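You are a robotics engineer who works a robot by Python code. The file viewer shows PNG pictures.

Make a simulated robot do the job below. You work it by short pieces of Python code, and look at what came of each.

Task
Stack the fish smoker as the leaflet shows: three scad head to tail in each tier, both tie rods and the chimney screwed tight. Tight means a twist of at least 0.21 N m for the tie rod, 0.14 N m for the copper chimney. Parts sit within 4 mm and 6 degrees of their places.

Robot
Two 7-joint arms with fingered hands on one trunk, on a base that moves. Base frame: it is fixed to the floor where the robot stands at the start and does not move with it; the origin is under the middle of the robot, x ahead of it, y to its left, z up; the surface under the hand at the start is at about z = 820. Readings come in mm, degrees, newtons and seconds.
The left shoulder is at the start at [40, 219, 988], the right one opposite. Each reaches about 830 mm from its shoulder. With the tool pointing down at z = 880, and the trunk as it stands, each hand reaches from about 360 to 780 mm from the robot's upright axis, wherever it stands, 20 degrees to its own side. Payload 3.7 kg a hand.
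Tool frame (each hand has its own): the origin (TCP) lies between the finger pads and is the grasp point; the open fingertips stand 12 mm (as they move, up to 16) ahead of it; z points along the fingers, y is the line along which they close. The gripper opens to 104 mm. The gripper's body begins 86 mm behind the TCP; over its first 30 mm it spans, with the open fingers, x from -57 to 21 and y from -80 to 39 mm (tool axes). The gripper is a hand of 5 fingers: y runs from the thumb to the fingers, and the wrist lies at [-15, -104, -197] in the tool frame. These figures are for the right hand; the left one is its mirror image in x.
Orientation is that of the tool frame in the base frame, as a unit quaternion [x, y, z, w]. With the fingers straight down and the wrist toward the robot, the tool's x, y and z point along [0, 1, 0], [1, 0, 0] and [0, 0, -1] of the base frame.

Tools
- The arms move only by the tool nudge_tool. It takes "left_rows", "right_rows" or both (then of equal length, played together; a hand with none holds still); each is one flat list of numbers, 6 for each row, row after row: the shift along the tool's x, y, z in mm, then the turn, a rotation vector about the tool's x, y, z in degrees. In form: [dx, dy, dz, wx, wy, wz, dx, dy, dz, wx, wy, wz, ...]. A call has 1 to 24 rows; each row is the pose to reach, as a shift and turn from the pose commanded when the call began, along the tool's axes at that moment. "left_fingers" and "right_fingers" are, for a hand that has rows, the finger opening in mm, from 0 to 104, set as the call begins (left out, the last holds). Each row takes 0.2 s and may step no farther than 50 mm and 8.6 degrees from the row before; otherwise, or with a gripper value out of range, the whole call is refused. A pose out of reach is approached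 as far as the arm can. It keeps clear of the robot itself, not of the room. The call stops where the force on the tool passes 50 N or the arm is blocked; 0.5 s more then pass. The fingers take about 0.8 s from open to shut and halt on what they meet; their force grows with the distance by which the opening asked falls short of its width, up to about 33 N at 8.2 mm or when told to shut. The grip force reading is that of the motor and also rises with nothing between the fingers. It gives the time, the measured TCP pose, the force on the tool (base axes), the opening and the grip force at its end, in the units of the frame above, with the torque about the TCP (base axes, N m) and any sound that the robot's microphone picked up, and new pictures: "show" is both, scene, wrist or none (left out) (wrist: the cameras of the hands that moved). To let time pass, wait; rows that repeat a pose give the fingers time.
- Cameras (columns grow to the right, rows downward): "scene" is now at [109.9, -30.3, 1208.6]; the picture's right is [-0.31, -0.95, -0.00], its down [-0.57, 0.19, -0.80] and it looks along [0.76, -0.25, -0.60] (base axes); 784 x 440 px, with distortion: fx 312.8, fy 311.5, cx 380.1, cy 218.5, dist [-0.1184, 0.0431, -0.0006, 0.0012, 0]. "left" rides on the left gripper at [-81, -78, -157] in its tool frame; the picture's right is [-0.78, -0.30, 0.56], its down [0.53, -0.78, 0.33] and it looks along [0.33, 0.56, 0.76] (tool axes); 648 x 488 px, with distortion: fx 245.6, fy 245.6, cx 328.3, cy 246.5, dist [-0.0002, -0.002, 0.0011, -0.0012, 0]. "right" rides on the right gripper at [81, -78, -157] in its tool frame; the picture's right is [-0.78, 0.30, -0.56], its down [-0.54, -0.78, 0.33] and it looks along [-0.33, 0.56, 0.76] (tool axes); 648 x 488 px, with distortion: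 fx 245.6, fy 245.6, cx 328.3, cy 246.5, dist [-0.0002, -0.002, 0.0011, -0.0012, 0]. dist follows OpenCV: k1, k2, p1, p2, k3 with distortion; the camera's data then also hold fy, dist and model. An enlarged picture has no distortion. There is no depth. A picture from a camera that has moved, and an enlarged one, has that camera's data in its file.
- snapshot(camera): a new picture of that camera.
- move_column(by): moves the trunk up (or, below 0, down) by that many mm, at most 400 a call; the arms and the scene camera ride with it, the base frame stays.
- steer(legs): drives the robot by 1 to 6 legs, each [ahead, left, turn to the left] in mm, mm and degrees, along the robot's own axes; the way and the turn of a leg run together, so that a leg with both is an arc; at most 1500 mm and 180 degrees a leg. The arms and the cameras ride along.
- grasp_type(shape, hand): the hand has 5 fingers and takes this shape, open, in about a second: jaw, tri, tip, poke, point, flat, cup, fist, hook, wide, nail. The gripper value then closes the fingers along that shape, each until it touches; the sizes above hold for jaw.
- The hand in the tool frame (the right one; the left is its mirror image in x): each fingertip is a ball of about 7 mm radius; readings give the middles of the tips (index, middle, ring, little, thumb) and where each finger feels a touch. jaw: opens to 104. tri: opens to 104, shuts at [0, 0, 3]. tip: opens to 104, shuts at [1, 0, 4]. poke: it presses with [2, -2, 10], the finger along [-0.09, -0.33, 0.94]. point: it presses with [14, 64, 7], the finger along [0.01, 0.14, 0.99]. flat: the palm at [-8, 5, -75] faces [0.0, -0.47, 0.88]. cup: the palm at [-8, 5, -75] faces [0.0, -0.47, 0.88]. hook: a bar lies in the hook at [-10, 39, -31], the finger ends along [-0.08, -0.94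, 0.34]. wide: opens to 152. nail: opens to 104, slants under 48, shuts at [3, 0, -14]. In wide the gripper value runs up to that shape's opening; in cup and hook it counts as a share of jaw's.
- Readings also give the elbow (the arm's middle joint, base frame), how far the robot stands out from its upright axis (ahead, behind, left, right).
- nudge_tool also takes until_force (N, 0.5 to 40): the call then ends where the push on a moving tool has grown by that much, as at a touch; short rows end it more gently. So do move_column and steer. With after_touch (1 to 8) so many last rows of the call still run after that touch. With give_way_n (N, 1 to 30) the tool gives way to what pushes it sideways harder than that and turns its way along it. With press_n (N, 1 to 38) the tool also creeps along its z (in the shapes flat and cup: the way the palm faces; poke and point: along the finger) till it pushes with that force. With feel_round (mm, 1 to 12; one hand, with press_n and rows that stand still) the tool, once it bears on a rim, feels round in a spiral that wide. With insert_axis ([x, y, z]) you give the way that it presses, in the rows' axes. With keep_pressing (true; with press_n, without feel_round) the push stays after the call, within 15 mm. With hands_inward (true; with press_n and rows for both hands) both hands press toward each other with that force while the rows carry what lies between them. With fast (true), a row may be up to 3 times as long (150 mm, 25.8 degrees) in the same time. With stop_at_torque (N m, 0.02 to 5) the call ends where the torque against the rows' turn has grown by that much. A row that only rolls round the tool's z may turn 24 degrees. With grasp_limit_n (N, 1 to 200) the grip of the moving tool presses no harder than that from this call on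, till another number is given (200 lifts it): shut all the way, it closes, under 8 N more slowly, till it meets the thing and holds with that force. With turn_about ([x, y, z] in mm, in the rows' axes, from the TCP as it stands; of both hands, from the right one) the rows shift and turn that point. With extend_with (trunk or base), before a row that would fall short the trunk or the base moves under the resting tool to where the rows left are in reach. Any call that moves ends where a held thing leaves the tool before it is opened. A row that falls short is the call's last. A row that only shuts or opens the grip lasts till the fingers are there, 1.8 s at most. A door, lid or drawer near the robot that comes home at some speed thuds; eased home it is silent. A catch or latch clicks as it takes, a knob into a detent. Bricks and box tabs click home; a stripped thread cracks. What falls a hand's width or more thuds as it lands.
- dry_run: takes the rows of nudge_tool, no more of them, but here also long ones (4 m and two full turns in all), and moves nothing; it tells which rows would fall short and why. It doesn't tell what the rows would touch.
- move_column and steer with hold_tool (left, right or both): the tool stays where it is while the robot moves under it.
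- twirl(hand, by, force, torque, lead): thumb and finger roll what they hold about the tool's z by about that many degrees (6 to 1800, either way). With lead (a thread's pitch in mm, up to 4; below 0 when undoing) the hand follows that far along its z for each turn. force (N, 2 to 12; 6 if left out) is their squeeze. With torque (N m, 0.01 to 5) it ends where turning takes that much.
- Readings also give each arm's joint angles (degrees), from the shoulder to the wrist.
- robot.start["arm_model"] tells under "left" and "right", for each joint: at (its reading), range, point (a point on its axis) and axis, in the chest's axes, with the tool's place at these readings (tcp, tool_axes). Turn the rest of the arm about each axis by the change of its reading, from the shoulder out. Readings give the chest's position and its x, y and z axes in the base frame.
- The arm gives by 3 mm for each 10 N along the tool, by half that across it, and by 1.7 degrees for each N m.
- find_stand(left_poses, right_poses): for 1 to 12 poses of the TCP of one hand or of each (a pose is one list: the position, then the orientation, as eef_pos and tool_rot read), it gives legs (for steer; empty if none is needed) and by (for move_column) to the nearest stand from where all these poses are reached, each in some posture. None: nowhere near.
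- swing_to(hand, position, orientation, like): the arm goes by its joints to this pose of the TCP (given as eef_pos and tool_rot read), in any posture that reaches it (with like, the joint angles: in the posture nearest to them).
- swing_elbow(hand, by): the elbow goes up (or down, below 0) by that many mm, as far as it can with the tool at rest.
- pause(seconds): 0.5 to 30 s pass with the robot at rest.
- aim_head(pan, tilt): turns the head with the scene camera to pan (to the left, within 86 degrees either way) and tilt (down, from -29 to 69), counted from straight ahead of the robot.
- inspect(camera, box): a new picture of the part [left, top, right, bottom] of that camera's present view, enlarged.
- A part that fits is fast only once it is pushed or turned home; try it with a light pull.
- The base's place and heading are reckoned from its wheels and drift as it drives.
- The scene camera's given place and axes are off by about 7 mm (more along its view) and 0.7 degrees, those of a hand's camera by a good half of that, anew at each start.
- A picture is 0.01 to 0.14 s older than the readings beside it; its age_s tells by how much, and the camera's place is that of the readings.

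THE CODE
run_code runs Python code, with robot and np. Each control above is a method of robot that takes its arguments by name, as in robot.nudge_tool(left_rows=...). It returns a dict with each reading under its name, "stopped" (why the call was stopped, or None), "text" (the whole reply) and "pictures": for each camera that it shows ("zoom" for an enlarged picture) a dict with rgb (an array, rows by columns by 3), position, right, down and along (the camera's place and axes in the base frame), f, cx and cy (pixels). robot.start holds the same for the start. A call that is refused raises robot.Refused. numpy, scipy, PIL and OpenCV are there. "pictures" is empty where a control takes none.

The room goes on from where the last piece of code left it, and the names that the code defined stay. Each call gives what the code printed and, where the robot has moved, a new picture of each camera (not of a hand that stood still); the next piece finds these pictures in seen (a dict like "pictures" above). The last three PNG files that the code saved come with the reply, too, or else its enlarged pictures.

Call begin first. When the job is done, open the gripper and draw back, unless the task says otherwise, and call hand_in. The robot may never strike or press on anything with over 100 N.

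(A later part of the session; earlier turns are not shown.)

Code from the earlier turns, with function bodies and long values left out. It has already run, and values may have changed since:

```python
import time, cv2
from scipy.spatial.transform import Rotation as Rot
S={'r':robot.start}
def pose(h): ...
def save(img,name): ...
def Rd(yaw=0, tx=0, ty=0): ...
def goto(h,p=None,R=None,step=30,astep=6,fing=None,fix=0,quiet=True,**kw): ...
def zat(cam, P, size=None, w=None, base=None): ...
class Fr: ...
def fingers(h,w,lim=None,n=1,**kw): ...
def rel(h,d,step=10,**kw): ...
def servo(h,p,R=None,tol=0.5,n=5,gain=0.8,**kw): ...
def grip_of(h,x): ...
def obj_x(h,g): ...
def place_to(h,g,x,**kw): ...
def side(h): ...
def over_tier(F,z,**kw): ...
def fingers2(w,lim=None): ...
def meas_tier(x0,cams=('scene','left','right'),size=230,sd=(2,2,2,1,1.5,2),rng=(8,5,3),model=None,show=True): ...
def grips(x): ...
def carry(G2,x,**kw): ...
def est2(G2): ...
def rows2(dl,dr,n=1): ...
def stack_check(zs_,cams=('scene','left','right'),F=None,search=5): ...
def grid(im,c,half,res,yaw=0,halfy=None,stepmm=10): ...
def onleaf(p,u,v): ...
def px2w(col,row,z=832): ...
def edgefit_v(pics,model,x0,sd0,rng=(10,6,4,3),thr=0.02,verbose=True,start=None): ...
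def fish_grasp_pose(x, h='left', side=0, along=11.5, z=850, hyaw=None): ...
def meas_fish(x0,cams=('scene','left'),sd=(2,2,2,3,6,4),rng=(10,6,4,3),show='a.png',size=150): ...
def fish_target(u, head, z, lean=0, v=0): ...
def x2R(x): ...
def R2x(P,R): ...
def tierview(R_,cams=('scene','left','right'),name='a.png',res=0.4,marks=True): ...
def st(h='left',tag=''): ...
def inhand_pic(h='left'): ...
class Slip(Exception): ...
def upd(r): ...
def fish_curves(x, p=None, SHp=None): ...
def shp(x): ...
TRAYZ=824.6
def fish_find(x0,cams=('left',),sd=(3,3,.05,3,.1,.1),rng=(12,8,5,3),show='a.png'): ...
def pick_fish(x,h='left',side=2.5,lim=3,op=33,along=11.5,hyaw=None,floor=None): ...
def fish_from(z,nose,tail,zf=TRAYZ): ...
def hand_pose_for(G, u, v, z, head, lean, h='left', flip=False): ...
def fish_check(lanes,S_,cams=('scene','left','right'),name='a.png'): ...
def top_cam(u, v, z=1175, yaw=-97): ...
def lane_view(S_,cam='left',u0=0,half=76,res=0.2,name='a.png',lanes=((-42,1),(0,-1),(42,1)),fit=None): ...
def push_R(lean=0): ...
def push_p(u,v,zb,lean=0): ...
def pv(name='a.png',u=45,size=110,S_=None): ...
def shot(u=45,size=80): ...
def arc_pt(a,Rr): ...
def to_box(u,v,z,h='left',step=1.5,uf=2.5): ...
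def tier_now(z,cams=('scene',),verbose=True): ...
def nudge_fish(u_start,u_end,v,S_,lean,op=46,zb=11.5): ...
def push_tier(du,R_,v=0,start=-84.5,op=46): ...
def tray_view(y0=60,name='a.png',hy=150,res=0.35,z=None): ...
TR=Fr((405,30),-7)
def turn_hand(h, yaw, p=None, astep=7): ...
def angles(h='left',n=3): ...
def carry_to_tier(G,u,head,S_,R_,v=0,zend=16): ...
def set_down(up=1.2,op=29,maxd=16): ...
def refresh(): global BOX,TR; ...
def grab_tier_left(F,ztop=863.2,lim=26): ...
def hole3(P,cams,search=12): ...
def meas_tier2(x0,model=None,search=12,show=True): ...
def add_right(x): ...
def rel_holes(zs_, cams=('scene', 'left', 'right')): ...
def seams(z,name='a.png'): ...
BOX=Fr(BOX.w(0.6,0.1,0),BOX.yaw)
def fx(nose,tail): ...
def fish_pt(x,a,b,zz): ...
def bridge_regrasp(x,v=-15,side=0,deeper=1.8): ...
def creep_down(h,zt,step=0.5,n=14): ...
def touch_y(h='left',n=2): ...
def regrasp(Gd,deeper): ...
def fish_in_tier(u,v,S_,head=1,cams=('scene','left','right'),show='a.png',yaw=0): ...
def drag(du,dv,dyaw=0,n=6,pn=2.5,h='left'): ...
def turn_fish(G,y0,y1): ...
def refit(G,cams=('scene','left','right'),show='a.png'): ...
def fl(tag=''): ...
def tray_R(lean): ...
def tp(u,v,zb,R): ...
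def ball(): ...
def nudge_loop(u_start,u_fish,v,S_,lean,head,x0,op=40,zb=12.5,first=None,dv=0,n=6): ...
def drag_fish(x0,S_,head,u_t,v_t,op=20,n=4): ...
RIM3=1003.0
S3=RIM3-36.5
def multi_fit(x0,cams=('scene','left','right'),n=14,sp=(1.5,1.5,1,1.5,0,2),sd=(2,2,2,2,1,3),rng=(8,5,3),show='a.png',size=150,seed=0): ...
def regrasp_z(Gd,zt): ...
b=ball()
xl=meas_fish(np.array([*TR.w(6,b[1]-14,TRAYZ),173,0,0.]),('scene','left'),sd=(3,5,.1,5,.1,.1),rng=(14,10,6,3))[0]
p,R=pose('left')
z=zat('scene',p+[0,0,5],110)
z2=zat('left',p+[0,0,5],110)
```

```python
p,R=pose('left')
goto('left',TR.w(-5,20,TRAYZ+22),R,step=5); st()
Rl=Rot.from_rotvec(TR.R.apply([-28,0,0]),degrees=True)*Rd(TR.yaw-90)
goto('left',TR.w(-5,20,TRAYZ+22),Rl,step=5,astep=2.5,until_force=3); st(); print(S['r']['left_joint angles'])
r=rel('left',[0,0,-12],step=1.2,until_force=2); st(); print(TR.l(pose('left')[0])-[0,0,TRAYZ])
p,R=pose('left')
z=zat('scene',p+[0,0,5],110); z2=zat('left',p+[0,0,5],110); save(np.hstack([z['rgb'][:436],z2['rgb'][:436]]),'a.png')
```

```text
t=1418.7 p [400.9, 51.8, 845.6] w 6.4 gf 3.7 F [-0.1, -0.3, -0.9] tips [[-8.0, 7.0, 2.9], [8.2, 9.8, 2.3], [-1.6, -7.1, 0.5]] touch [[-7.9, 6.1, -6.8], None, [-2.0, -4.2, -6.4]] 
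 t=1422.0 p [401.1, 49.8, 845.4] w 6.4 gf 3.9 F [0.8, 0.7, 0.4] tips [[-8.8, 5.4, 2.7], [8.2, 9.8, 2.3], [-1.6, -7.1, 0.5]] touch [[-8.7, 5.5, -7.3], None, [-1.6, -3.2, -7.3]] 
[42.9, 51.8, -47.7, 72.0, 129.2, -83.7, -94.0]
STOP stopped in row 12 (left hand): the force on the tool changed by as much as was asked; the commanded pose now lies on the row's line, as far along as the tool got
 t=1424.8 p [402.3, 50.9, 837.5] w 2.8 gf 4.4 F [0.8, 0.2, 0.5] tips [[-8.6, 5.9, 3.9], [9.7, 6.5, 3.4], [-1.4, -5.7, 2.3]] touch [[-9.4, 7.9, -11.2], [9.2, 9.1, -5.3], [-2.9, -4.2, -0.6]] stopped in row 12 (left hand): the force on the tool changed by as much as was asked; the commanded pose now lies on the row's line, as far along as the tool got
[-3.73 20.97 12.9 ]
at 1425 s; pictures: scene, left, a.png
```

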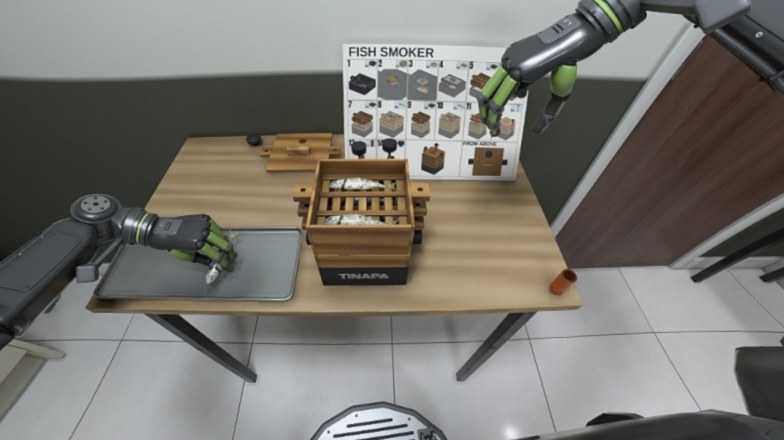

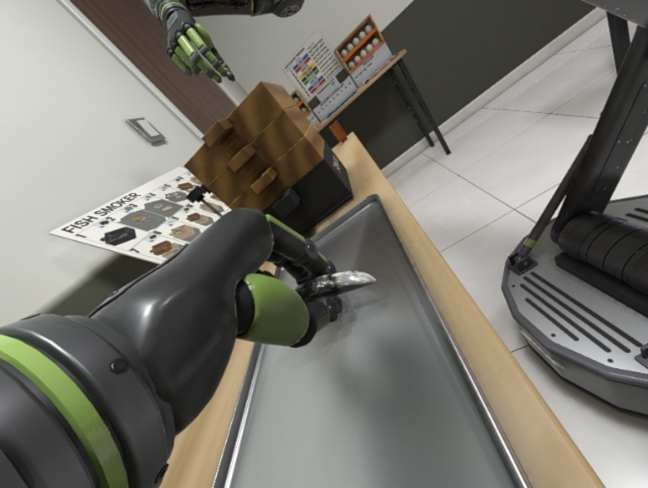

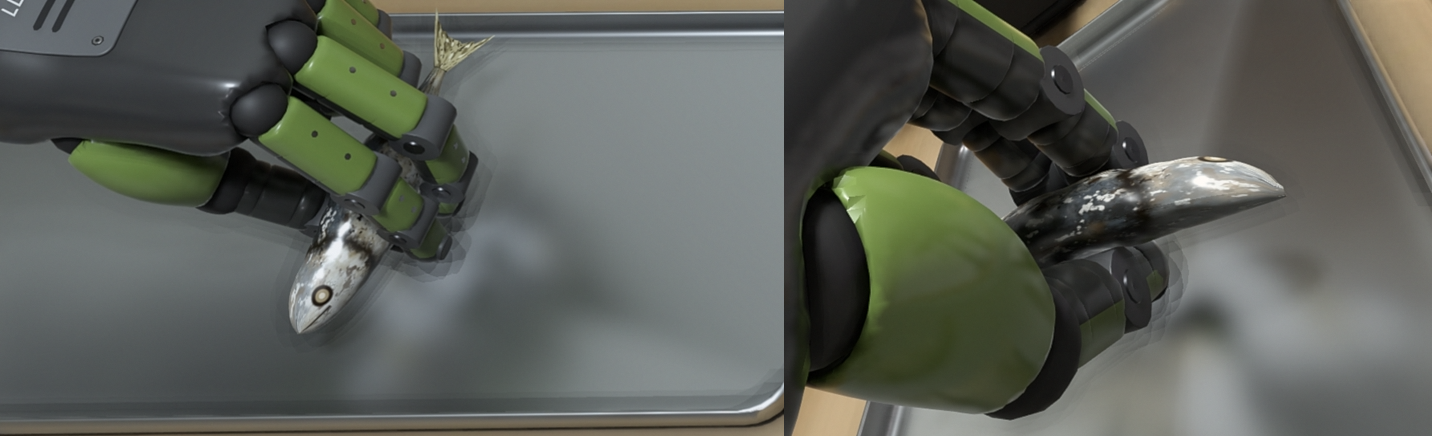

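```python
ims=[]
def snap2():
    p,R=pose('left'); z=zat('scene',p+[0,0,-2],110); z2=zat('left',p+[0,0,-2],110); ims.append(np.hstack([cv2.resize(z['rgb'],(400,225)),cv2.resize(z2['rgb'],(300,225))]))
for op,dz in ((11,3.5),(17,1.5),(23,1.5),(30,1.8)):
    rel('left',[0,0,dz],step=2)
    try: upd(robot.nudge_tool(left_rows=[0.]*6*2,left_fingers=op))
    except Slip as e: print(e)
    st(); snap2()
save(np.vstack([np.hstack(ims[:2]),np.hstack(ims[2:])]),'a.png')
```

```text
t=1426.7 p [401.9, 48.5, 840.6] w 8.8 gf 0.1 F [-0.16, -0.08, -0.11] tips [[-8.0, 9.8, 4.3], [9.0, 10.0, 3.2], [-0.9, -10.5, 1.6]] touch None 
 t=1428.3 p [401.8, 49.2, 843.9] w 16.8 gf 0.1 F [0.05, 0.14, -0.21] tips [[-9.9, 14.6, 4.1], [9.1, 14.6, 3.1], [-0.9, -15.9, 3.1]] touch None 
 t=1429.8 p [401.6, 48.2, 844.1] w 22.2 gf 0.0 F [0.04, -0.18, 0.19] tips [[-8.6, 18.2, 3.7], [9.2, 18.4, 4.0], [-0.3, -19.2, 3.0]] touch None 
 t=1431.1 p [403.5, 49.9, 846.8] w 28.6 gf 0.0 F [0.39, -0.25, 0.3] tips [[-8.9, 22.9, 4.0], [8.1, 22.1, 4.7], [0.0, -22.8, 3.0]] touch None
at 1431 s; pictures: scene, left, a.png
```

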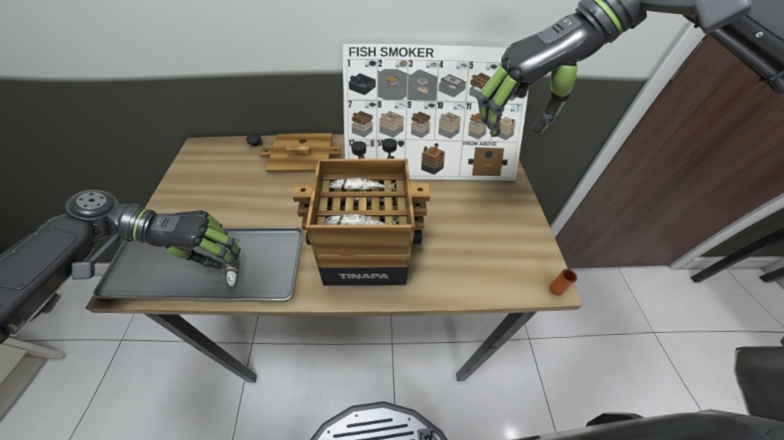

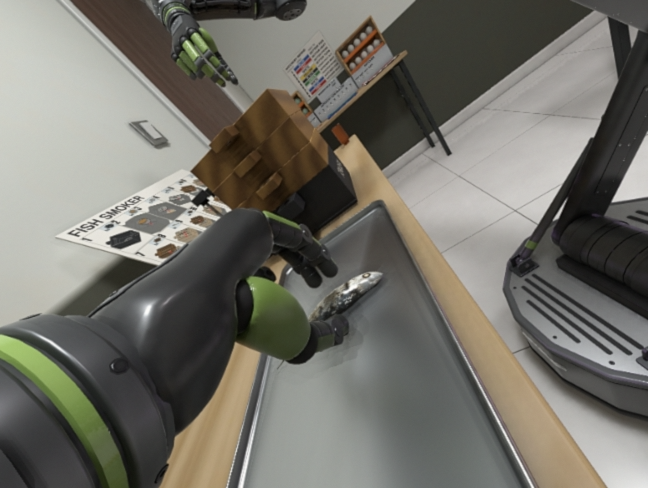

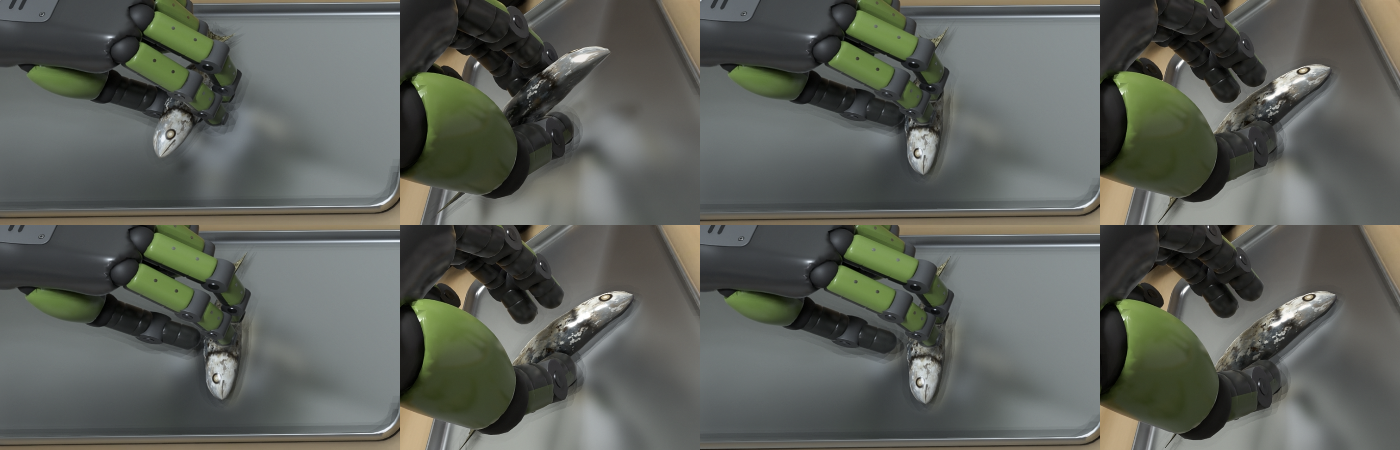

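```python
rel('left',TR.R.apply([0,6,25]),step=5,until_force=3); rel('left',[0,0,25],step=12)
goto('left',[465,35,915],Rd(-97),fing=33); upd(robot.pause(seconds=0.5))
z,back=tray_view(35,name='b.png',hy=60,res=0.3)
```

```text
at 1437 s; pictures: scene, left, b.png
```

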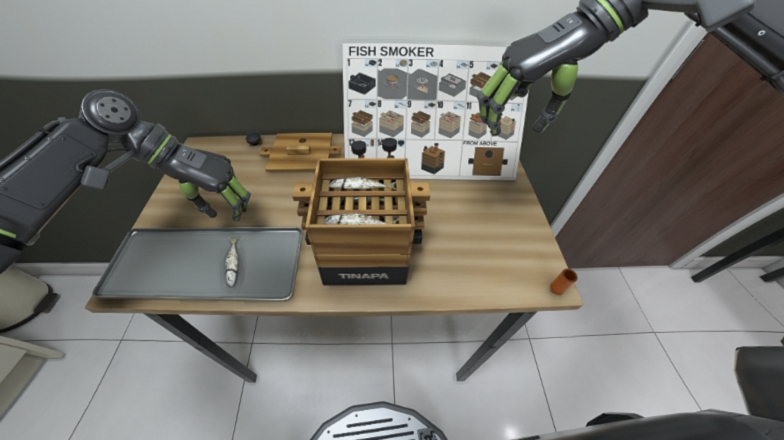

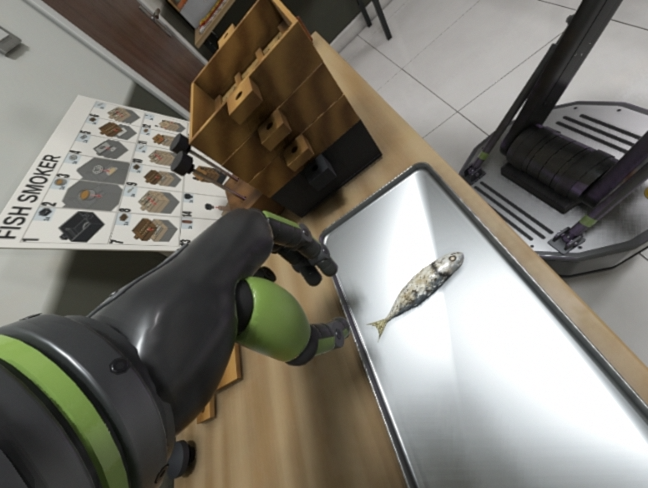

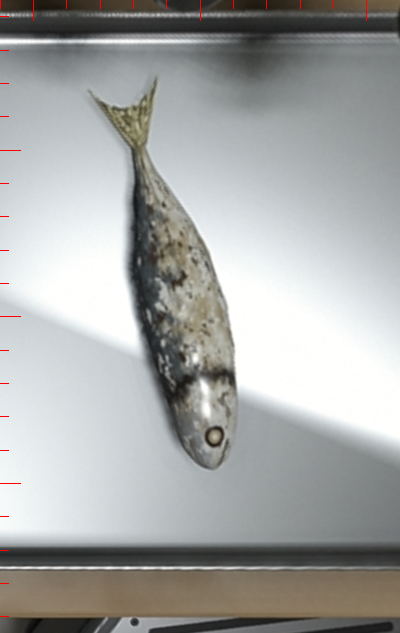

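```python
xl=fish_find(fx((214,470),(122,84)),cams=('left','scene'),show=None); print(xl)
def bridge2(x,zt,v=0):
    far=np.cos(np.radians(x[3]))>0; yaw=TR.yaw if far else TR.yaw+180
    pick_fish(x,side=0)
    rel('left',[0,0,5],step=2.5)
    p,R=pose('left'); Gm=(np.array([-11.5 if far else 11.5,-1.3,11.2]),R.inv()*x2R([0,0,0,x[3],0,0]))
    l=TR.l(x[:3])
    place_to('left',Gm,[*TR.w(l[0],l[1],TRAYZ+7),x[3],0,0],step=4)
    place_to('left',Gm,[*TR.w(8,v,TRAYZ+10),yaw,0,-2],step=5,astep=1.5)
    xm,zs=meas_fish(obj_x('left',Gm),('scene','left'),sd=(2,2,.5,2,1,1),rng=(8,5,3),show=None); xm[4]=0; Gm=grip_of('left',xm)
    place_to('left',Gm,[*TR.w(45 if far else -27,v,TRAYZ+12),yaw,0,-5],step=6); st()
    return regrasp_z(Gm,zt)
G,a=bridge2(xl,839.2)
```

```text
fit [ 418.21   42.91  824.61 -174.03    0.      0.01] inl 107/192
[ 418.21   42.91  824.61 -174.03    0.      0.01]
left servo n=3 err [-1.68 -1.01  0.79] ang 0.53
STOP stopped in row 10 (left hand): the force on the tool changed by as much as was asked; the commanded pose now lies on the row's line, as far along as the tool got
down t=1443.6 p [406.1, 42.7, 836.0] w 33.4 gf 0.0 F [-0.4, -0.2, 2.1] tips [[-8.7, 23.1, 3.5], [9.1, 23.5, 4.0], [-0.3, -25.5, 3.2]] touch [None, None, [-3.4, -27.8, 11.9]] stopped in row 10 (left hand): the force on the tool changed by as much as was asked; the commanded pose now lies on the row's line, as far along as the tool got
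press t=1444.6 p [405.3, 42.8, 835.7] w 33.4 gf 0.0 F [-0.19, 0.39, 2.11] tips [[-8.7, 23.1, 3.5], [9.1, 23.5, 4.0], [0.1, -23.6, 2.9]] touch [None, None, [-4.1, -27.8, 12.3]] 
closed t=1446.1 p [405.4, 43.0, 835.9] w 18.1 gf 3.5 F [-0.56, 1.12, 4.01] tips [[-9.3, 14.6, 3.7], [9.8, 16.0, 3.6], [0.3, -20.2, 2.8]] touch [[-8.0, 12.3, 7.8], [8.7, 10.9, 4.8], [-0.4, -16.5, 7.4]] 
Traceback (most recent call last):
  File "code181", line 10, in bridge2
    place_to('left',Gm,[*TR.w(8,v,TRAYZ+10),yaw,0,-2],step=5,astep=1.5)
    ~~~~~~~~^^^^^^^^^^^^^^^^^^^^^^^^^^^^^^^^^^^^^^^^^^^^^^^^^^^^^^^^^^^
  File "code42", line 4, in place_to
    p,R=tool_for(x,g); return goto(h,p,R,**kw)
                              ~~~~^^^^^^^^^^^^
  File "code12", line 18, in goto
    r=upd(robot.nudge_tool(**a,**kw))
  File "code74", line 5, in upd
    if r.get('stopped') and 'left the tool' in r['stopped']: raise Slip(r['stopped'])
                                                             ^^^^^^^^^^^^^^^^^^^^^^^^
Slip: stopped in row 11 (left hand): the held thing left the tool; the commanded pose is now the measured one
at 1450 s; pictures: scene, left, 2551_zoom.png, 2553_zoom.png
```

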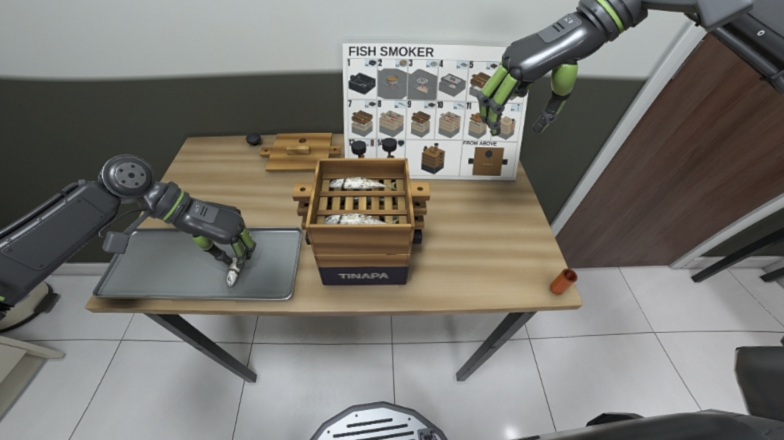

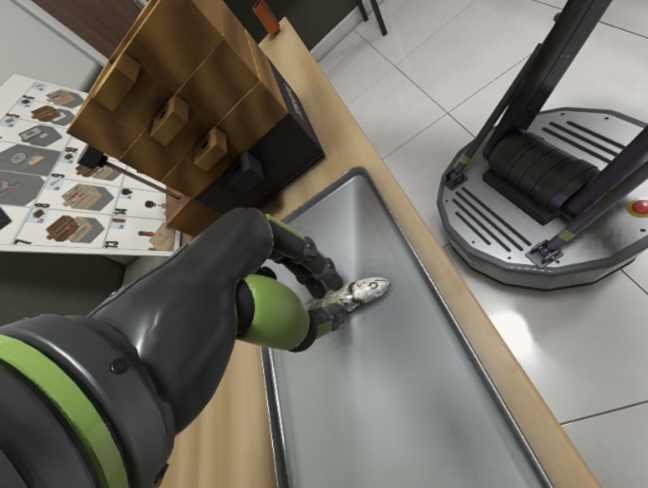

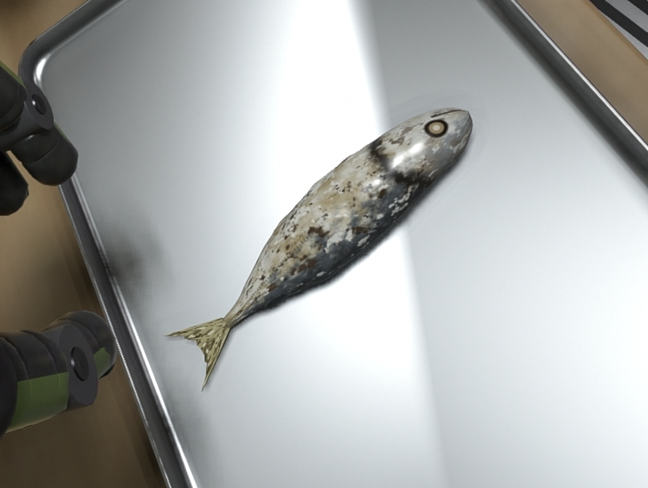

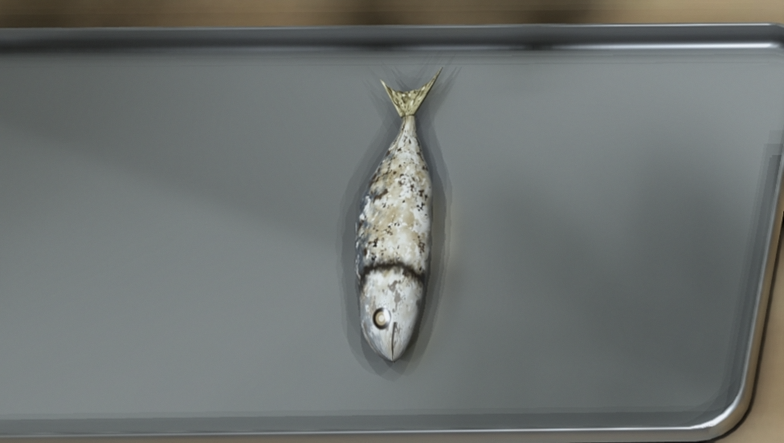

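```python
fingers('left',33); rel('left',[0,0,25],step=6)
goto('left',[465,35,915],Rd(-97)); upd(robot.pause(seconds=0.5))
xl=fish_find(np.array([*TR.w(8,0,TRAYZ),174,0,0]),cams=('left','scene'),sd=(4,4,.05,4,.1,.1),rng=(14,10,6,3)); print(xl,TR.l(xl[:3]))
```

```text
left w 32.6 gf 0.1 F [-0.7, 0.2, -0.5] p [403.7, 30.5, 844.8] tips [[-8.2, 23.0, 3.6], [8.5, 24.0, 4.1], [24.4, -6.9, -56.7], [35.9, -7.8, -61.1], [-0.4, -24.6, 2.7]] [] None
left at [464.6  31.1 914.6] err [-0.4 -3.9 -0.4] ang 0.28 q [65.1, 43.9, -55.4, 76.1, 103.5, -88.7, -69.4] F [-0.2, 0.5, -0.4]
fit [418.08  28.74 824.6  170.49   0.     0.  ] inl 106/192
[418.08  28.74 824.6  170.49   0.     0.  ] [ 14.6    0.87 824.6 ]
at 1455 s; pictures: scene, left, a.png
```

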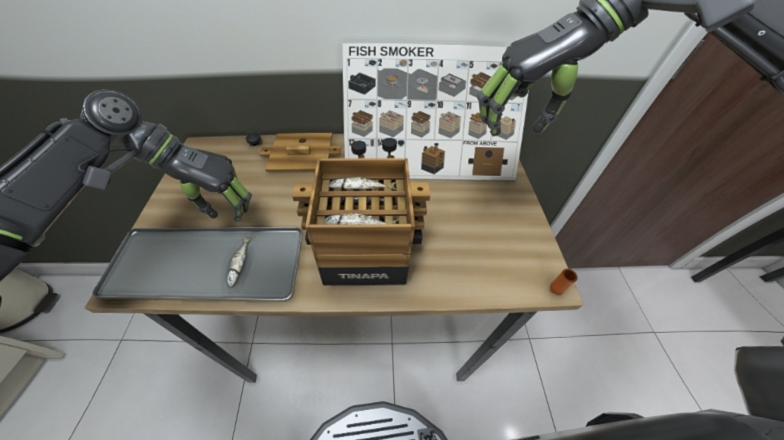

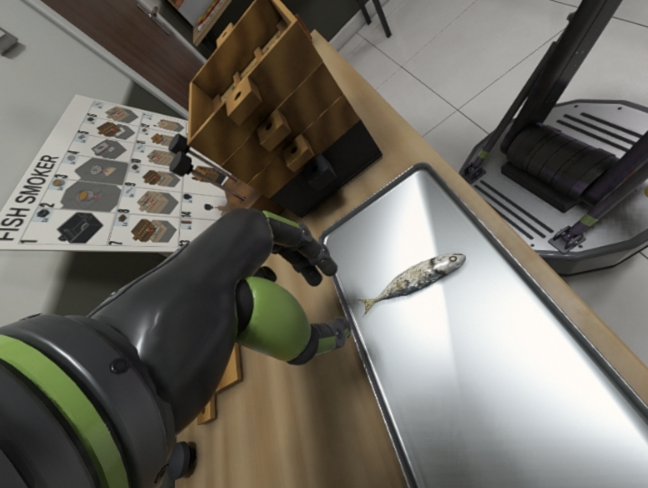

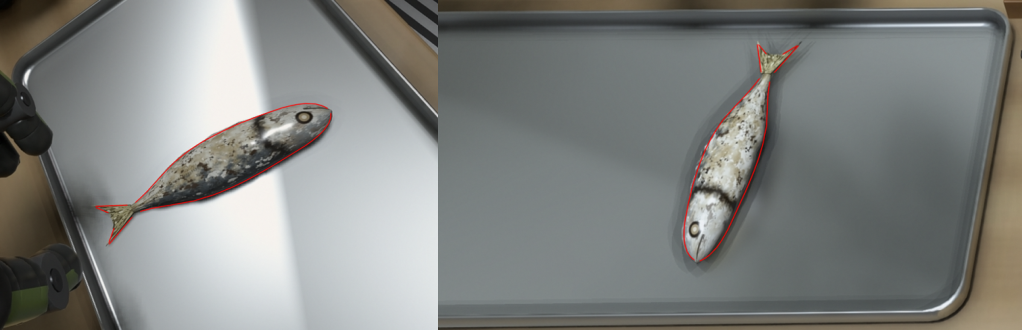

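```python
def bridge3(x,zt):
    pick_fish(x,side=0)
    rel('left',[0,0,5],step=2.5)
    p,R=pose('left'); Gm=(np.array([11.5,-1.3,11.2]),R.inv()*x2R([0,0,0,x[3],0,0]))
    l=TR.l(x[:3])
    place_to('left',Gm,[*TR.w(l[0]-8,l[1],TRAYZ+12),x[3],0,-2],step=4); angles()
    xm,zs=meas_fish(obj_x('left',Gm),('scene','left'),sd=(2,2,.5,2,1,1),rng=(8,5,3),show=None); xm[4]=0; Gm=grip_of('left',xm)
    place_to('left',Gm,[*TR.w(-27,l[1],TRAYZ+12),xm[3],0,-5],step=6); st()
    return regrasp_z(Gm,zt)
G,a=bridge3(xl,839.1)
```

```text
left servo n=3 err [-0.94  0.26 -0.2 ] ang 0.56
STOP stopped in row 9 (left hand): the force on the tool changed by as much as was asked; the commanded pose now lies on the row's line, as far along as the tool got
down t=1461.1 p [405.6, 29.1, 836.0] w 32.0 gf 0.0 F [-0.2, 0.5, 0.4] tips [[-8.2, 23.0, 3.6], [8.5, 24.0, 4.1], [-0.4, -24.6, 2.7]] touch [None, None, [-4.6, -28.3, 11.7]] stopped in row 9 (left hand): the force on the tool changed by as much as was asked; the commanded pose now lies on the row's line, as far along as the tool got
press t=1462.0 p [405.5, 28.6, 835.6] w 32.1 gf 0.1 F [0.17, -0.13, 1.92] tips [[-8.2, 23.0, 3.6], [9.3, 23.1, 4.3], [0.4, -24.0, 2.3]] touch [None, None, [-3.3, -27.1, 11.8]] 
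closed t=1463.1 p [406.0, 29.5, 835.9] w 17.9 gf 3.3 F [-0.19, 1.24, 5.11] tips [[-9.0, 15.6, 3.5], [8.0, 13.8, 3.8], [0.4, -21.1, 4.1]] touch [[-9.5, 9.5, 5.0], [8.0, 9.4, 5.1], [-1.3, -20.2, 10.0]] 
contact below ball centre [3.67 0.6  2.13]
fit [409.2   30.43 835.66 171.09  -0.05  -2.59] inl 67/192
 t=1468.0 p [365.8, 33.8, 848.5] w 16.5 gf 3.5 F [-0.6, 0.8, -0.9] tips [[-8.3, 16.0, 3.3], [8.2, 15.2, 4.4], [0.4, -20.3, 2.8]] touch [[-7.7, 11.5, 6.8], [8.6, 8.8, 5.4], [0.2, -13.8, 4.8]] 
STOP stopped in row 9 (left hand): the force on the tool changed by as much as was asked; the commanded pose now lies on the row's line, as far along as the tool got
down t=1470.4 p [366.3, 34.5, 841.8] w 16.6 gf 2.6 F [1.2, -0.3, 1.5] tips [[-8.3, 16.0, 3.3], [8.2, 15.2, 4.4], [0.4, -20.3, 2.8]] touch [[-7.8, 9.9, 7.0], [7.9, 8.8, 4.9], [-0.3, -14.3, 4.8]] stopped in row 9 (left hand): the force on the tool changed by as much as was asked; the commanded pose now lies on the row's line, as far along as the tool got
creep 5 z err 0.20
closed t=1475.6 p [365.7, 33.3, 839.7] w 18.1 gf 3.8 F [0.04, 0.07, 0.47] tips [[-7.7, 17.3, 3.4], [8.8, 15.0, 4.1], [-0.1, -19.0, 3.0]] touch [[-7.9, 10.8, 4.1], [8.8, 10.1, 3.8], [-0.1, -13.5, 4.9]] 
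contact below ball centre [0.27 0.   2.1 ]
75 [-60.73 248.73 840.9 ] [170.05  -0.12  -4.01]
74 [-60.55 248.55 840.31] [169.81  -0.09  -4.74]
71 [-60.47 248.72 840.91] [169.99  -0.21  -4.15]
grip [11.61 -1.27  8.96]
at 1479 s; pictures: scene, left, a.png
```

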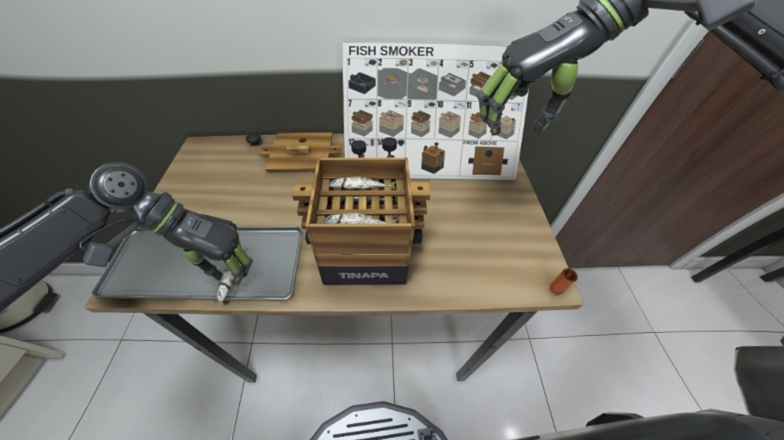

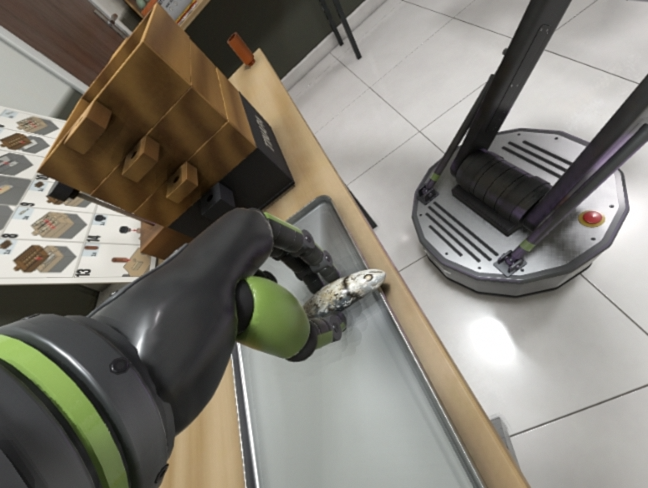

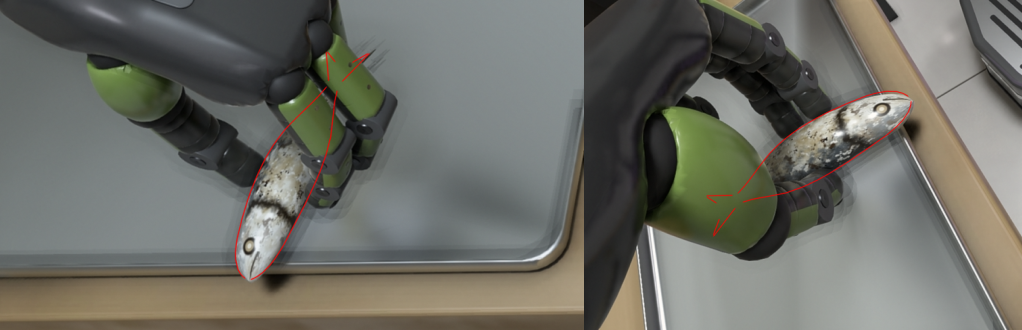

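```python
G,a=regrasp_z(G,838.2)
```

```text
STOP stopped in row 10 (left hand): the force on the tool changed by as much as was asked; the commanded pose now lies on the row's line, as far along as the tool got
down t=1481.2 p [365.7, 34.9, 841.3] w 18.2 gf 4.0 F [0.3, 0.0, -0.2] tips [[-7.5, 16.3, 4.4], [8.8, 15.0, 4.1], [1.3, -20.5, 3.0]] touch [[-7.7, 10.5, 3.9], [8.6, 9.2, 3.9], [1.6, -13.9, 4.5]] stopped in row 10 (left hand): the force on the tool changed by as much as was asked; the commanded pose now lies on the row's line, as far along as the tool got
creep 4 z err -0.40
closed t=1485.9 p [367.2, 35.5, 837.7] w 19.5 gf 3.8 F [-0.23, -0.04, 0.17] tips [[-8.2, 16.3, 4.6], [8.7, 16.0, 4.2], [-0.3, -19.1, 3.3]] touch [[-8.2, 11.0, 1.6], [7.8, 11.6, 4.3], [-0.2, -12.6, 2.6]] 
contact below ball centre [-2.43 -0.47 -1.83]
73 [-57.47 248.03 840.83] [168.69   0.16  -2.34]
71 [-60.24 248.45 840.3 ] [169.49   0.2   -4.83]
68 [-60.81 248.55 840.1 ] [169.43   0.15  -4.78]
grip [15.14 -0.68  6.47]
at 1489 s; pictures: scene, a.png
```

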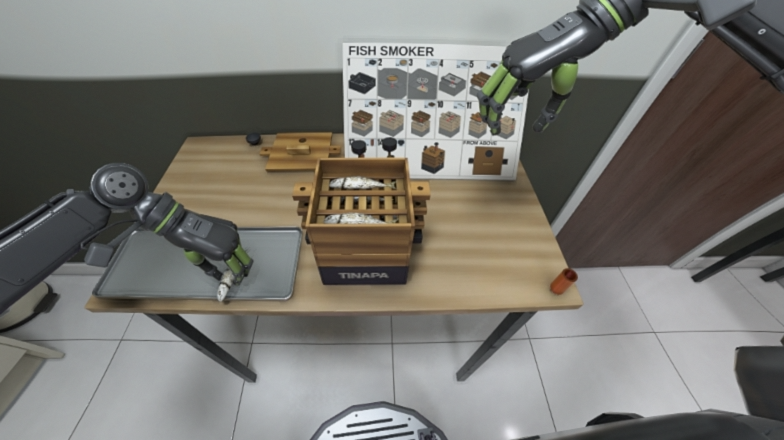

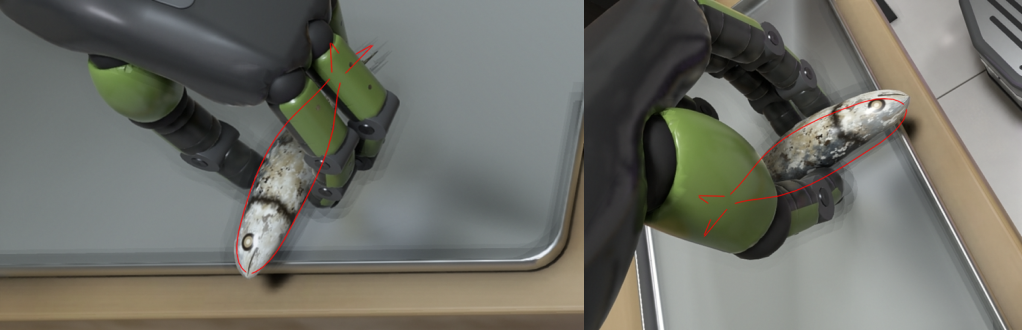

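```python
G=(np.array([12,-0.7,6.5]),pose('left')[1].inv()*x2R([0,0,0,169.4,0,-5]))
r=rel('left',[0,0,-14],step=1.5,until_force=2); st('left','down')
upd(robot.nudge_tool(left_rows=[0.]*6*2,left_fingers=33))
for k in range(8):
    e=838.7-pose('left')[0][2]
    if abs(e)<=0.35: break
    rel('left',[0,0,np.clip(e,-.5,.5)]); print(pose('left')[0])
upd(robot.nudge_tool(left_rows=[0.]*6*4,left_fingers=0,grasp_limit_n=4)); st('left','closed')
rel('left',[0,0,10],step=3); a=angles()
g0=np.array([12,touch_y(),7.5])
xm=multi_fit(obj_x('left',(g0,G[1])),('scene','left'),n=6,sp=(1.5,.7,.7,1,0,1),sd=(2,1,1,2,1,2)); xm[4]=0
G=grip_of('left',xm); print(G[0])
```

```text
STOP stopped in row 11 (left hand): the force on the tool changed by as much as was asked; the commanded pose now lies on the row's line, as far along as the tool got
down t=1491.9 p [367.4, 34.5, 836.4] w 20.3 gf 3.8 F [-0.3, -1.3, -0.2] tips [[-8.2, 16.3, 4.6], [8.6, 15.9, 3.8], [-0.9, -19.9, 3.0]] touch [[-9.6, 12.2, 1.9], [8.1, 10.4, 2.9], [-0.6, -12.3, 1.1]] stopped in row 11 (left hand): the force on the tool changed by as much as was asked; the commanded pose now lies on the row's line, as far along as the tool got
[365.9  33.7 836.2]
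[366.1  35.2 838.3]
[366.2  34.8 837.8]
[368.   35.4 839.7]
[367.9  33.6 838.3]
[367.1  34.1 839.7]
[368.   35.5 837.9]
[366.9  34.7 840. ]
closed t=1498.9 p [366.9, 34.9, 840.0] w 19.6 gf 4.2 F [0.05, 0.22, 0.18] tips [[-9.6, 17.1, 3.9], [7.4, 16.9, 3.5], [0.9, -18.4, 3.8]] touch [[-9.5, 11.0, 3.3], [8.3, 10.6, 3.8], [-0.6, -13.4, 4.3]] 
contact below ball centre [-1.23  0.53  0.3 ]
68 [-61.45 248.77 839.57] [170.44   0.07  -6.79]
64 [-57.64 249.05 840.11] [169.26   0.13  -1.89]
59 [-56.86 248.95 841.17] [172.5   -0.12  -5.62]
[ 9.75 -0.08  8.74]
at 1502 s; pictures: scene, a.png
```

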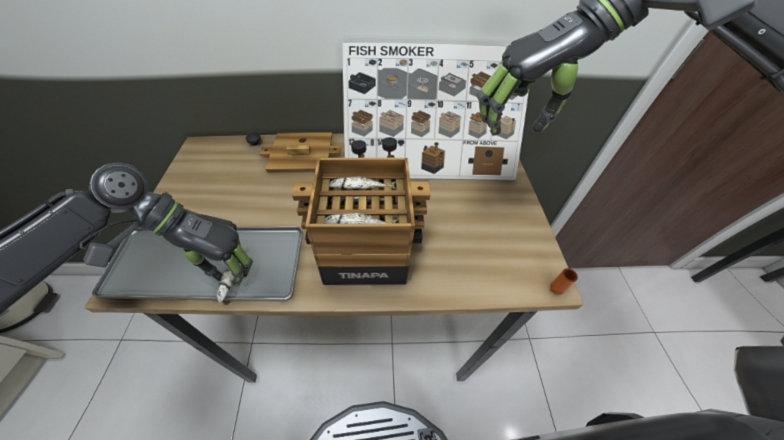

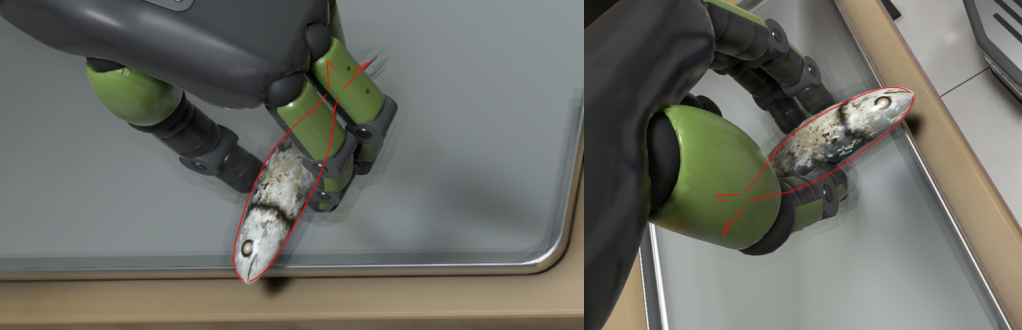

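```python
G0=G
G,a=turn_fish(G,171,263); print(G[0])
assert -2<np.nanmean(a)<0.8
xm=multi_fit(obj_x('left',G),('scene','left'),n=6,sp=(1.5,.7,.7,1,0,1),sd=(2,1,1,2,1,2),show='b.png'); xm[4]=0; G=grip_of('left',xm); print(G[0],touch_y())
carry_to_tier(G,-0.7,-1,S3,RIM3,zend=22)
a=angles(); fl()
xm,zs=meas_fish(obj_x('left',G),('scene','left','right'),sd=(1,1,1,1,1,1),rng=(5,3)); print(BOX.l(xm[:3]),xm[3:])
```

```text
t=1510.6 p [409.4, 4.5, 847.7] w 17.3 gf 4.3 F [0.2, -1.0, -0.3] tips [[-9.6, 17.1, 3.9], [9.7, 16.1, 4.1], [0.0, -18.5, 3.9]] touch [[-9.4, 11.9, 2.5], [9.6, 11.2, 3.9], [1.2, -13.3, 4.8]] 
contact below ball centre [-0.7  -0.27  1.43]
fit [409.96  14.91 839.47 -97.68  -0.89   0.94] inl 92/192
[409.96  14.91 839.47 -97.68  -0.89   0.94] [410.79  14.45 839.69 -97.16   0.19  -0.09]
[10.1  -0.96  8.96]
95 [-25.63 233.64 839.5 ] [-97.6   -0.25   1.11]
90 [-25.66 233.55 839.45] [-97.53  -0.27   1.28]
90 [-24.88 233.66 837.95] [-97.95  -0.4    0.52]
[10.24 -0.89  8.95] -0.8500000000000001
 t=1520.2 p [408.5, -231.6, 1022.9] w 18.2 gf 3.5 F [-1.4, -0.1, 0.5] tips [[-8.3, 16.6, 4.0], [9.7, 16.1, 4.1], [1.2, -19.2, 2.9]] touch [[-7.6, 11.0, 3.2], [9.2, 10.7, 4.2], [1.7, -12.6, 4.8]] 
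 t=1522.3 p [407.4, -229.4, 997.2] w 19.5 gf 4.1 F [-0.3, -0.6, -1.0] tips [[-8.4, 16.9, 4.0], [9.7, 16.1, 4.1], [-0.1, -19.0, 2.7]] touch [[-8.3, 11.7, 3.4], [8.8, 10.8, 3.8], [-0.1, -13.0, 3.7]] 
contact below ball centre [-0.9  -0.13  2.13]
 fish [-0.2   1.3  22.19] [-97.76  -0.36   1.57]
fit [ 408.11 -217.89  988.94  -97.64   -0.47    1.45] inl 141/288
[ -0.02   2.12 988.94] [-97.64  -0.47   1.45]
at 1523 s; pictures: scene, left, b.png, a.png
```

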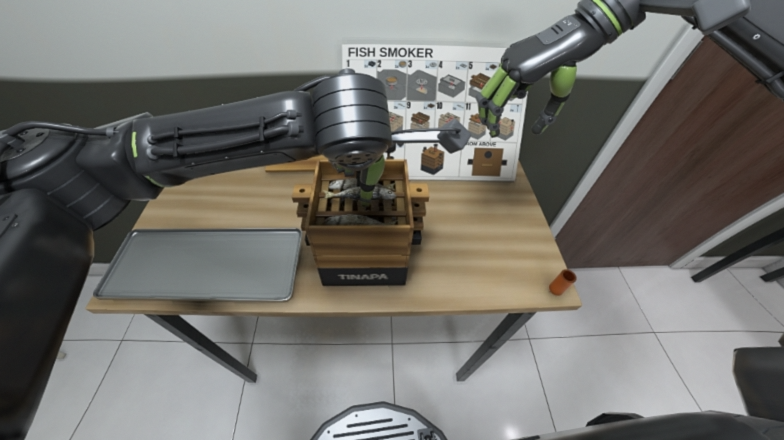

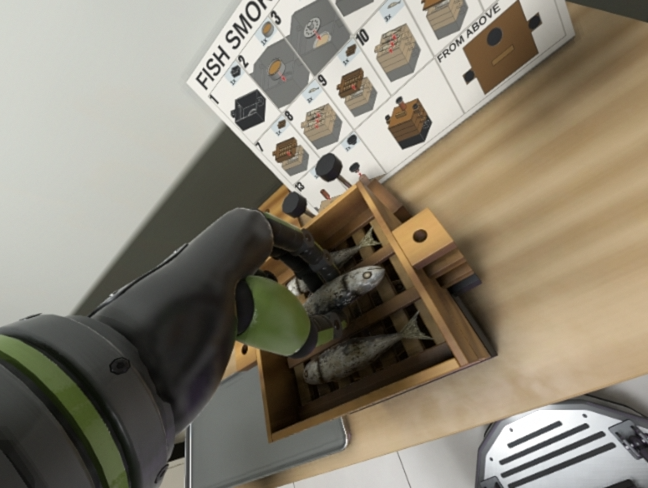

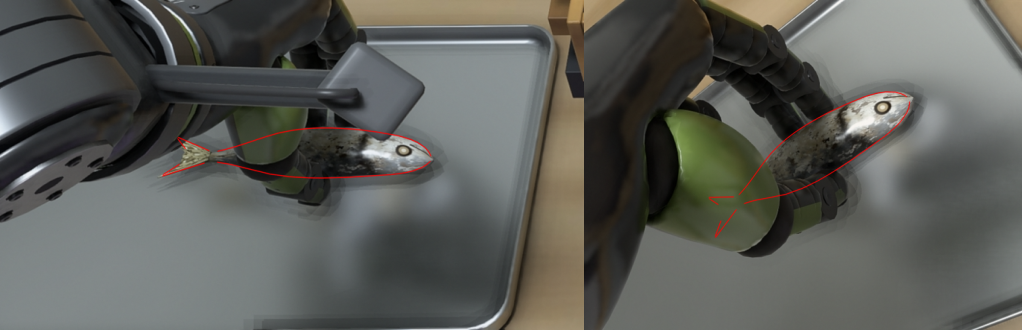

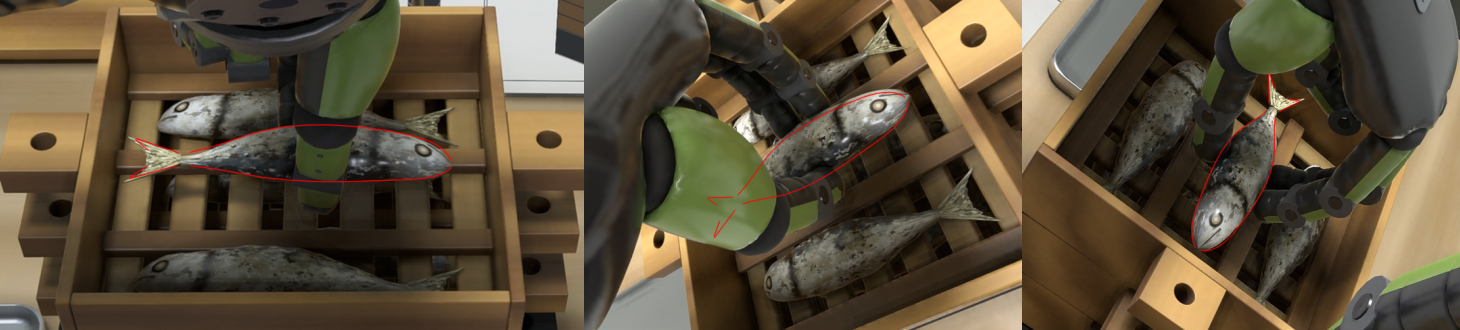

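```python
xm[4]=0; G=grip_of('left',xm)
p,R=hand_pose_for(G,-1.5,-0.5,S3+14,-1,0); servo('left',p,R,tol=0.8,n=5,until_force=2.5); fl()
set_down(op=28,up=1.0); st()
rel('left',[0,0,25],step=5,until_force=3); rel('left',[0,0,50],step=15)
top_cam(-5,45,z=1242)
z,im=lane_view(S3,res=0.25,name='b.png')
```

```text
left servo n=4 err [0.07 1.5  0.36] ang 0.33
 fish [-1.63  0.96 14.32] [-96.58   0.14  -1.71]
STOP stopped in row 6 (left hand): the force on the tool changed by as much as was asked; the commanded pose now lies on the row's line, as far along as the tool got
down t=1528.3 p [405.3, -230.5, 982.2] w 17.6 gf 4.2 F [-0.2, 0.7, 0.8] tips [[-8.5, 15.5, 3.5], [9.7, 16.1, 4.1], [0.6, -18.9, 4.2]] touch [[-7.8, 11.1, 3.6], [8.4, 11.3, 3.5], [-0.2, -14.0, 6.5]] stopped in row 6 (left hand): the force on the tool changed by as much as was asked; the commanded pose now lies on the row's line, as far along as the tool got
fish est [ -1.83   0.03 974.52]
 t=1530.7 p [405.7, -230.9, 983.5] w 26.1 gf 0.0 F [0.09, 0.08, -0.15] tips [[-8.5, 21.1, 4.0], [8.9, 21.1, 4.0], [0.6, -23.5, 3.7]] touch None
at 1539 s; pictures: scene, left, b.png
```

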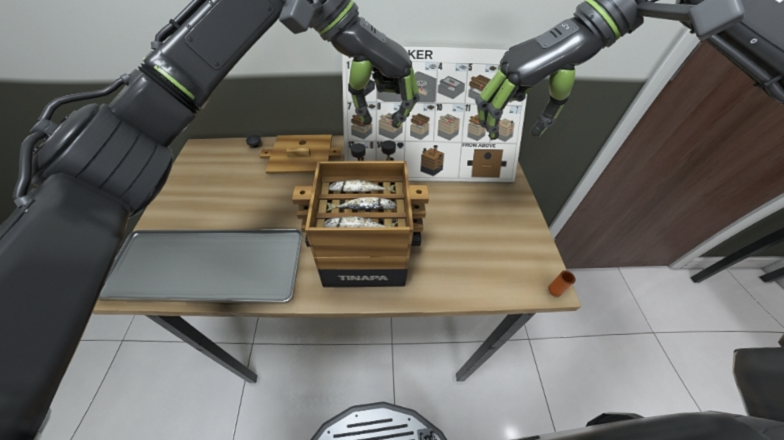

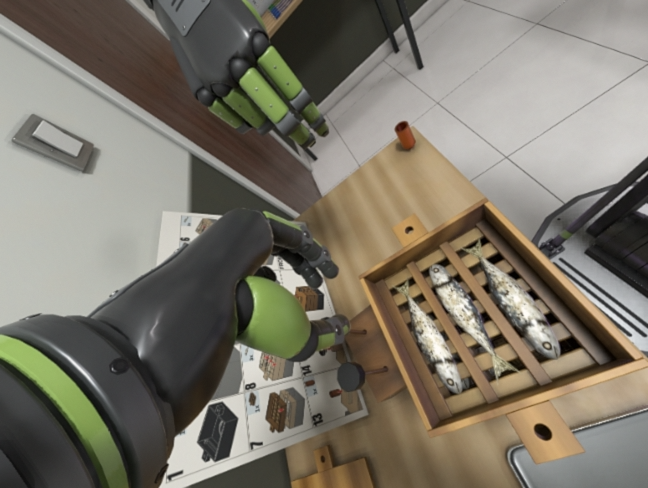

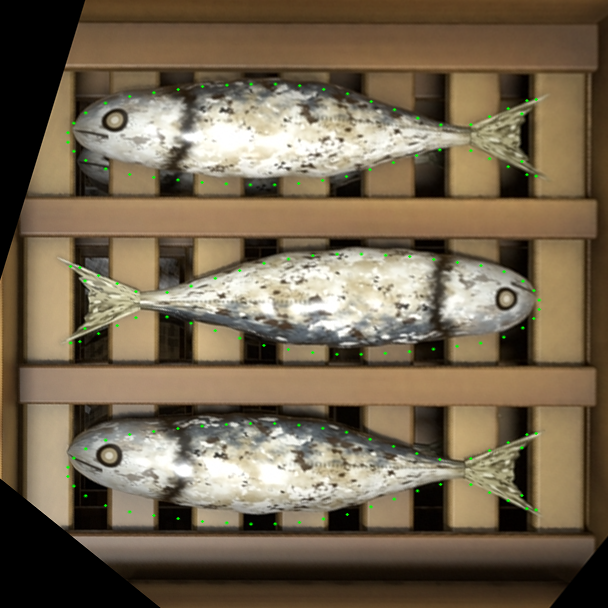

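```python
upd(robot.grasp_type(shape='tip',hand='left'))
x1=fish_in_tier(0,2.4,S3,head=-1,show=None)
R=push_R(0); l=BOX.l(x1[:3])
goto('left',BOX.w(l[0],l[1]-10,S3+70),R,fing=20)
servo('left',BOX.w(l[0]+0.3,l[1]-10,S3+30),R,tol=0.7,n=5,until_force=2.5)
rel('left',[0,0,-9],step=1.2,until_force=1.8); upd(robot.pause(seconds=0.5)); st('left','down'); print(BOX.l(pose('left')[0])-[0,0,S3])
drag(0,-2.2,0,n=5,pn=2.0)
x1=fish_in_tier(0,0.5,S3,head=-1)
```

```text
fit [ 408.86 -219.04  966.22  -96.09    0.01   -0.04] inl 158/288
fish u 0.9 v 1.1 dz -0.3 dyaw 0.7
left at [ 407.8 -229.4  993.3] err [-0.17 -0.4  -3.2 ] ang 0.45 q [75.4, 18.5, -63.2, 89.3, 93.7, -79.4, -30.5] F [0.2, -0.5, -0.8]
left servo n=4 err [-1.07 -1.2   0.8 ] ang 0.48
STOP stopped in row 10 (left hand): the force on the tool changed by as much as was asked; the commanded pose now lies on the row's line, as far along as the tool got
down t=1549.3 p [406.8, -230.6, 990.3] w 21.7 gf 0.1 F [0.11, 0.04, 0.76] tips [[0.0, 17.3, 3.0], [9.3, -3.6, -46.4], [-0.3, -17.3, 3.1]] touch None 
[  0.19 -10.66  23.8 ]
drag t=1550.5 p [406.5, -232.6, 989.8] w 18.4 gf 0.1 F [0.2, -0.1, 2.4] tips [[0.0, 16.8, 4.6], [9.3, -3.6, -46.4], [-0.3, -17.3, 3.1]] touch [[-0.8, 17.8, 11.8], None, None] 
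moved [-0.06 -2.02 -0.5 ]
fit [ 408.76 -218.68  966.38  -95.8    -0.     -0.03] inl 140/288
fish u 0.7 v 1.4 dz -0.1 dyaw 1.0
at 1551 s; pictures: scene, left, a.png
```

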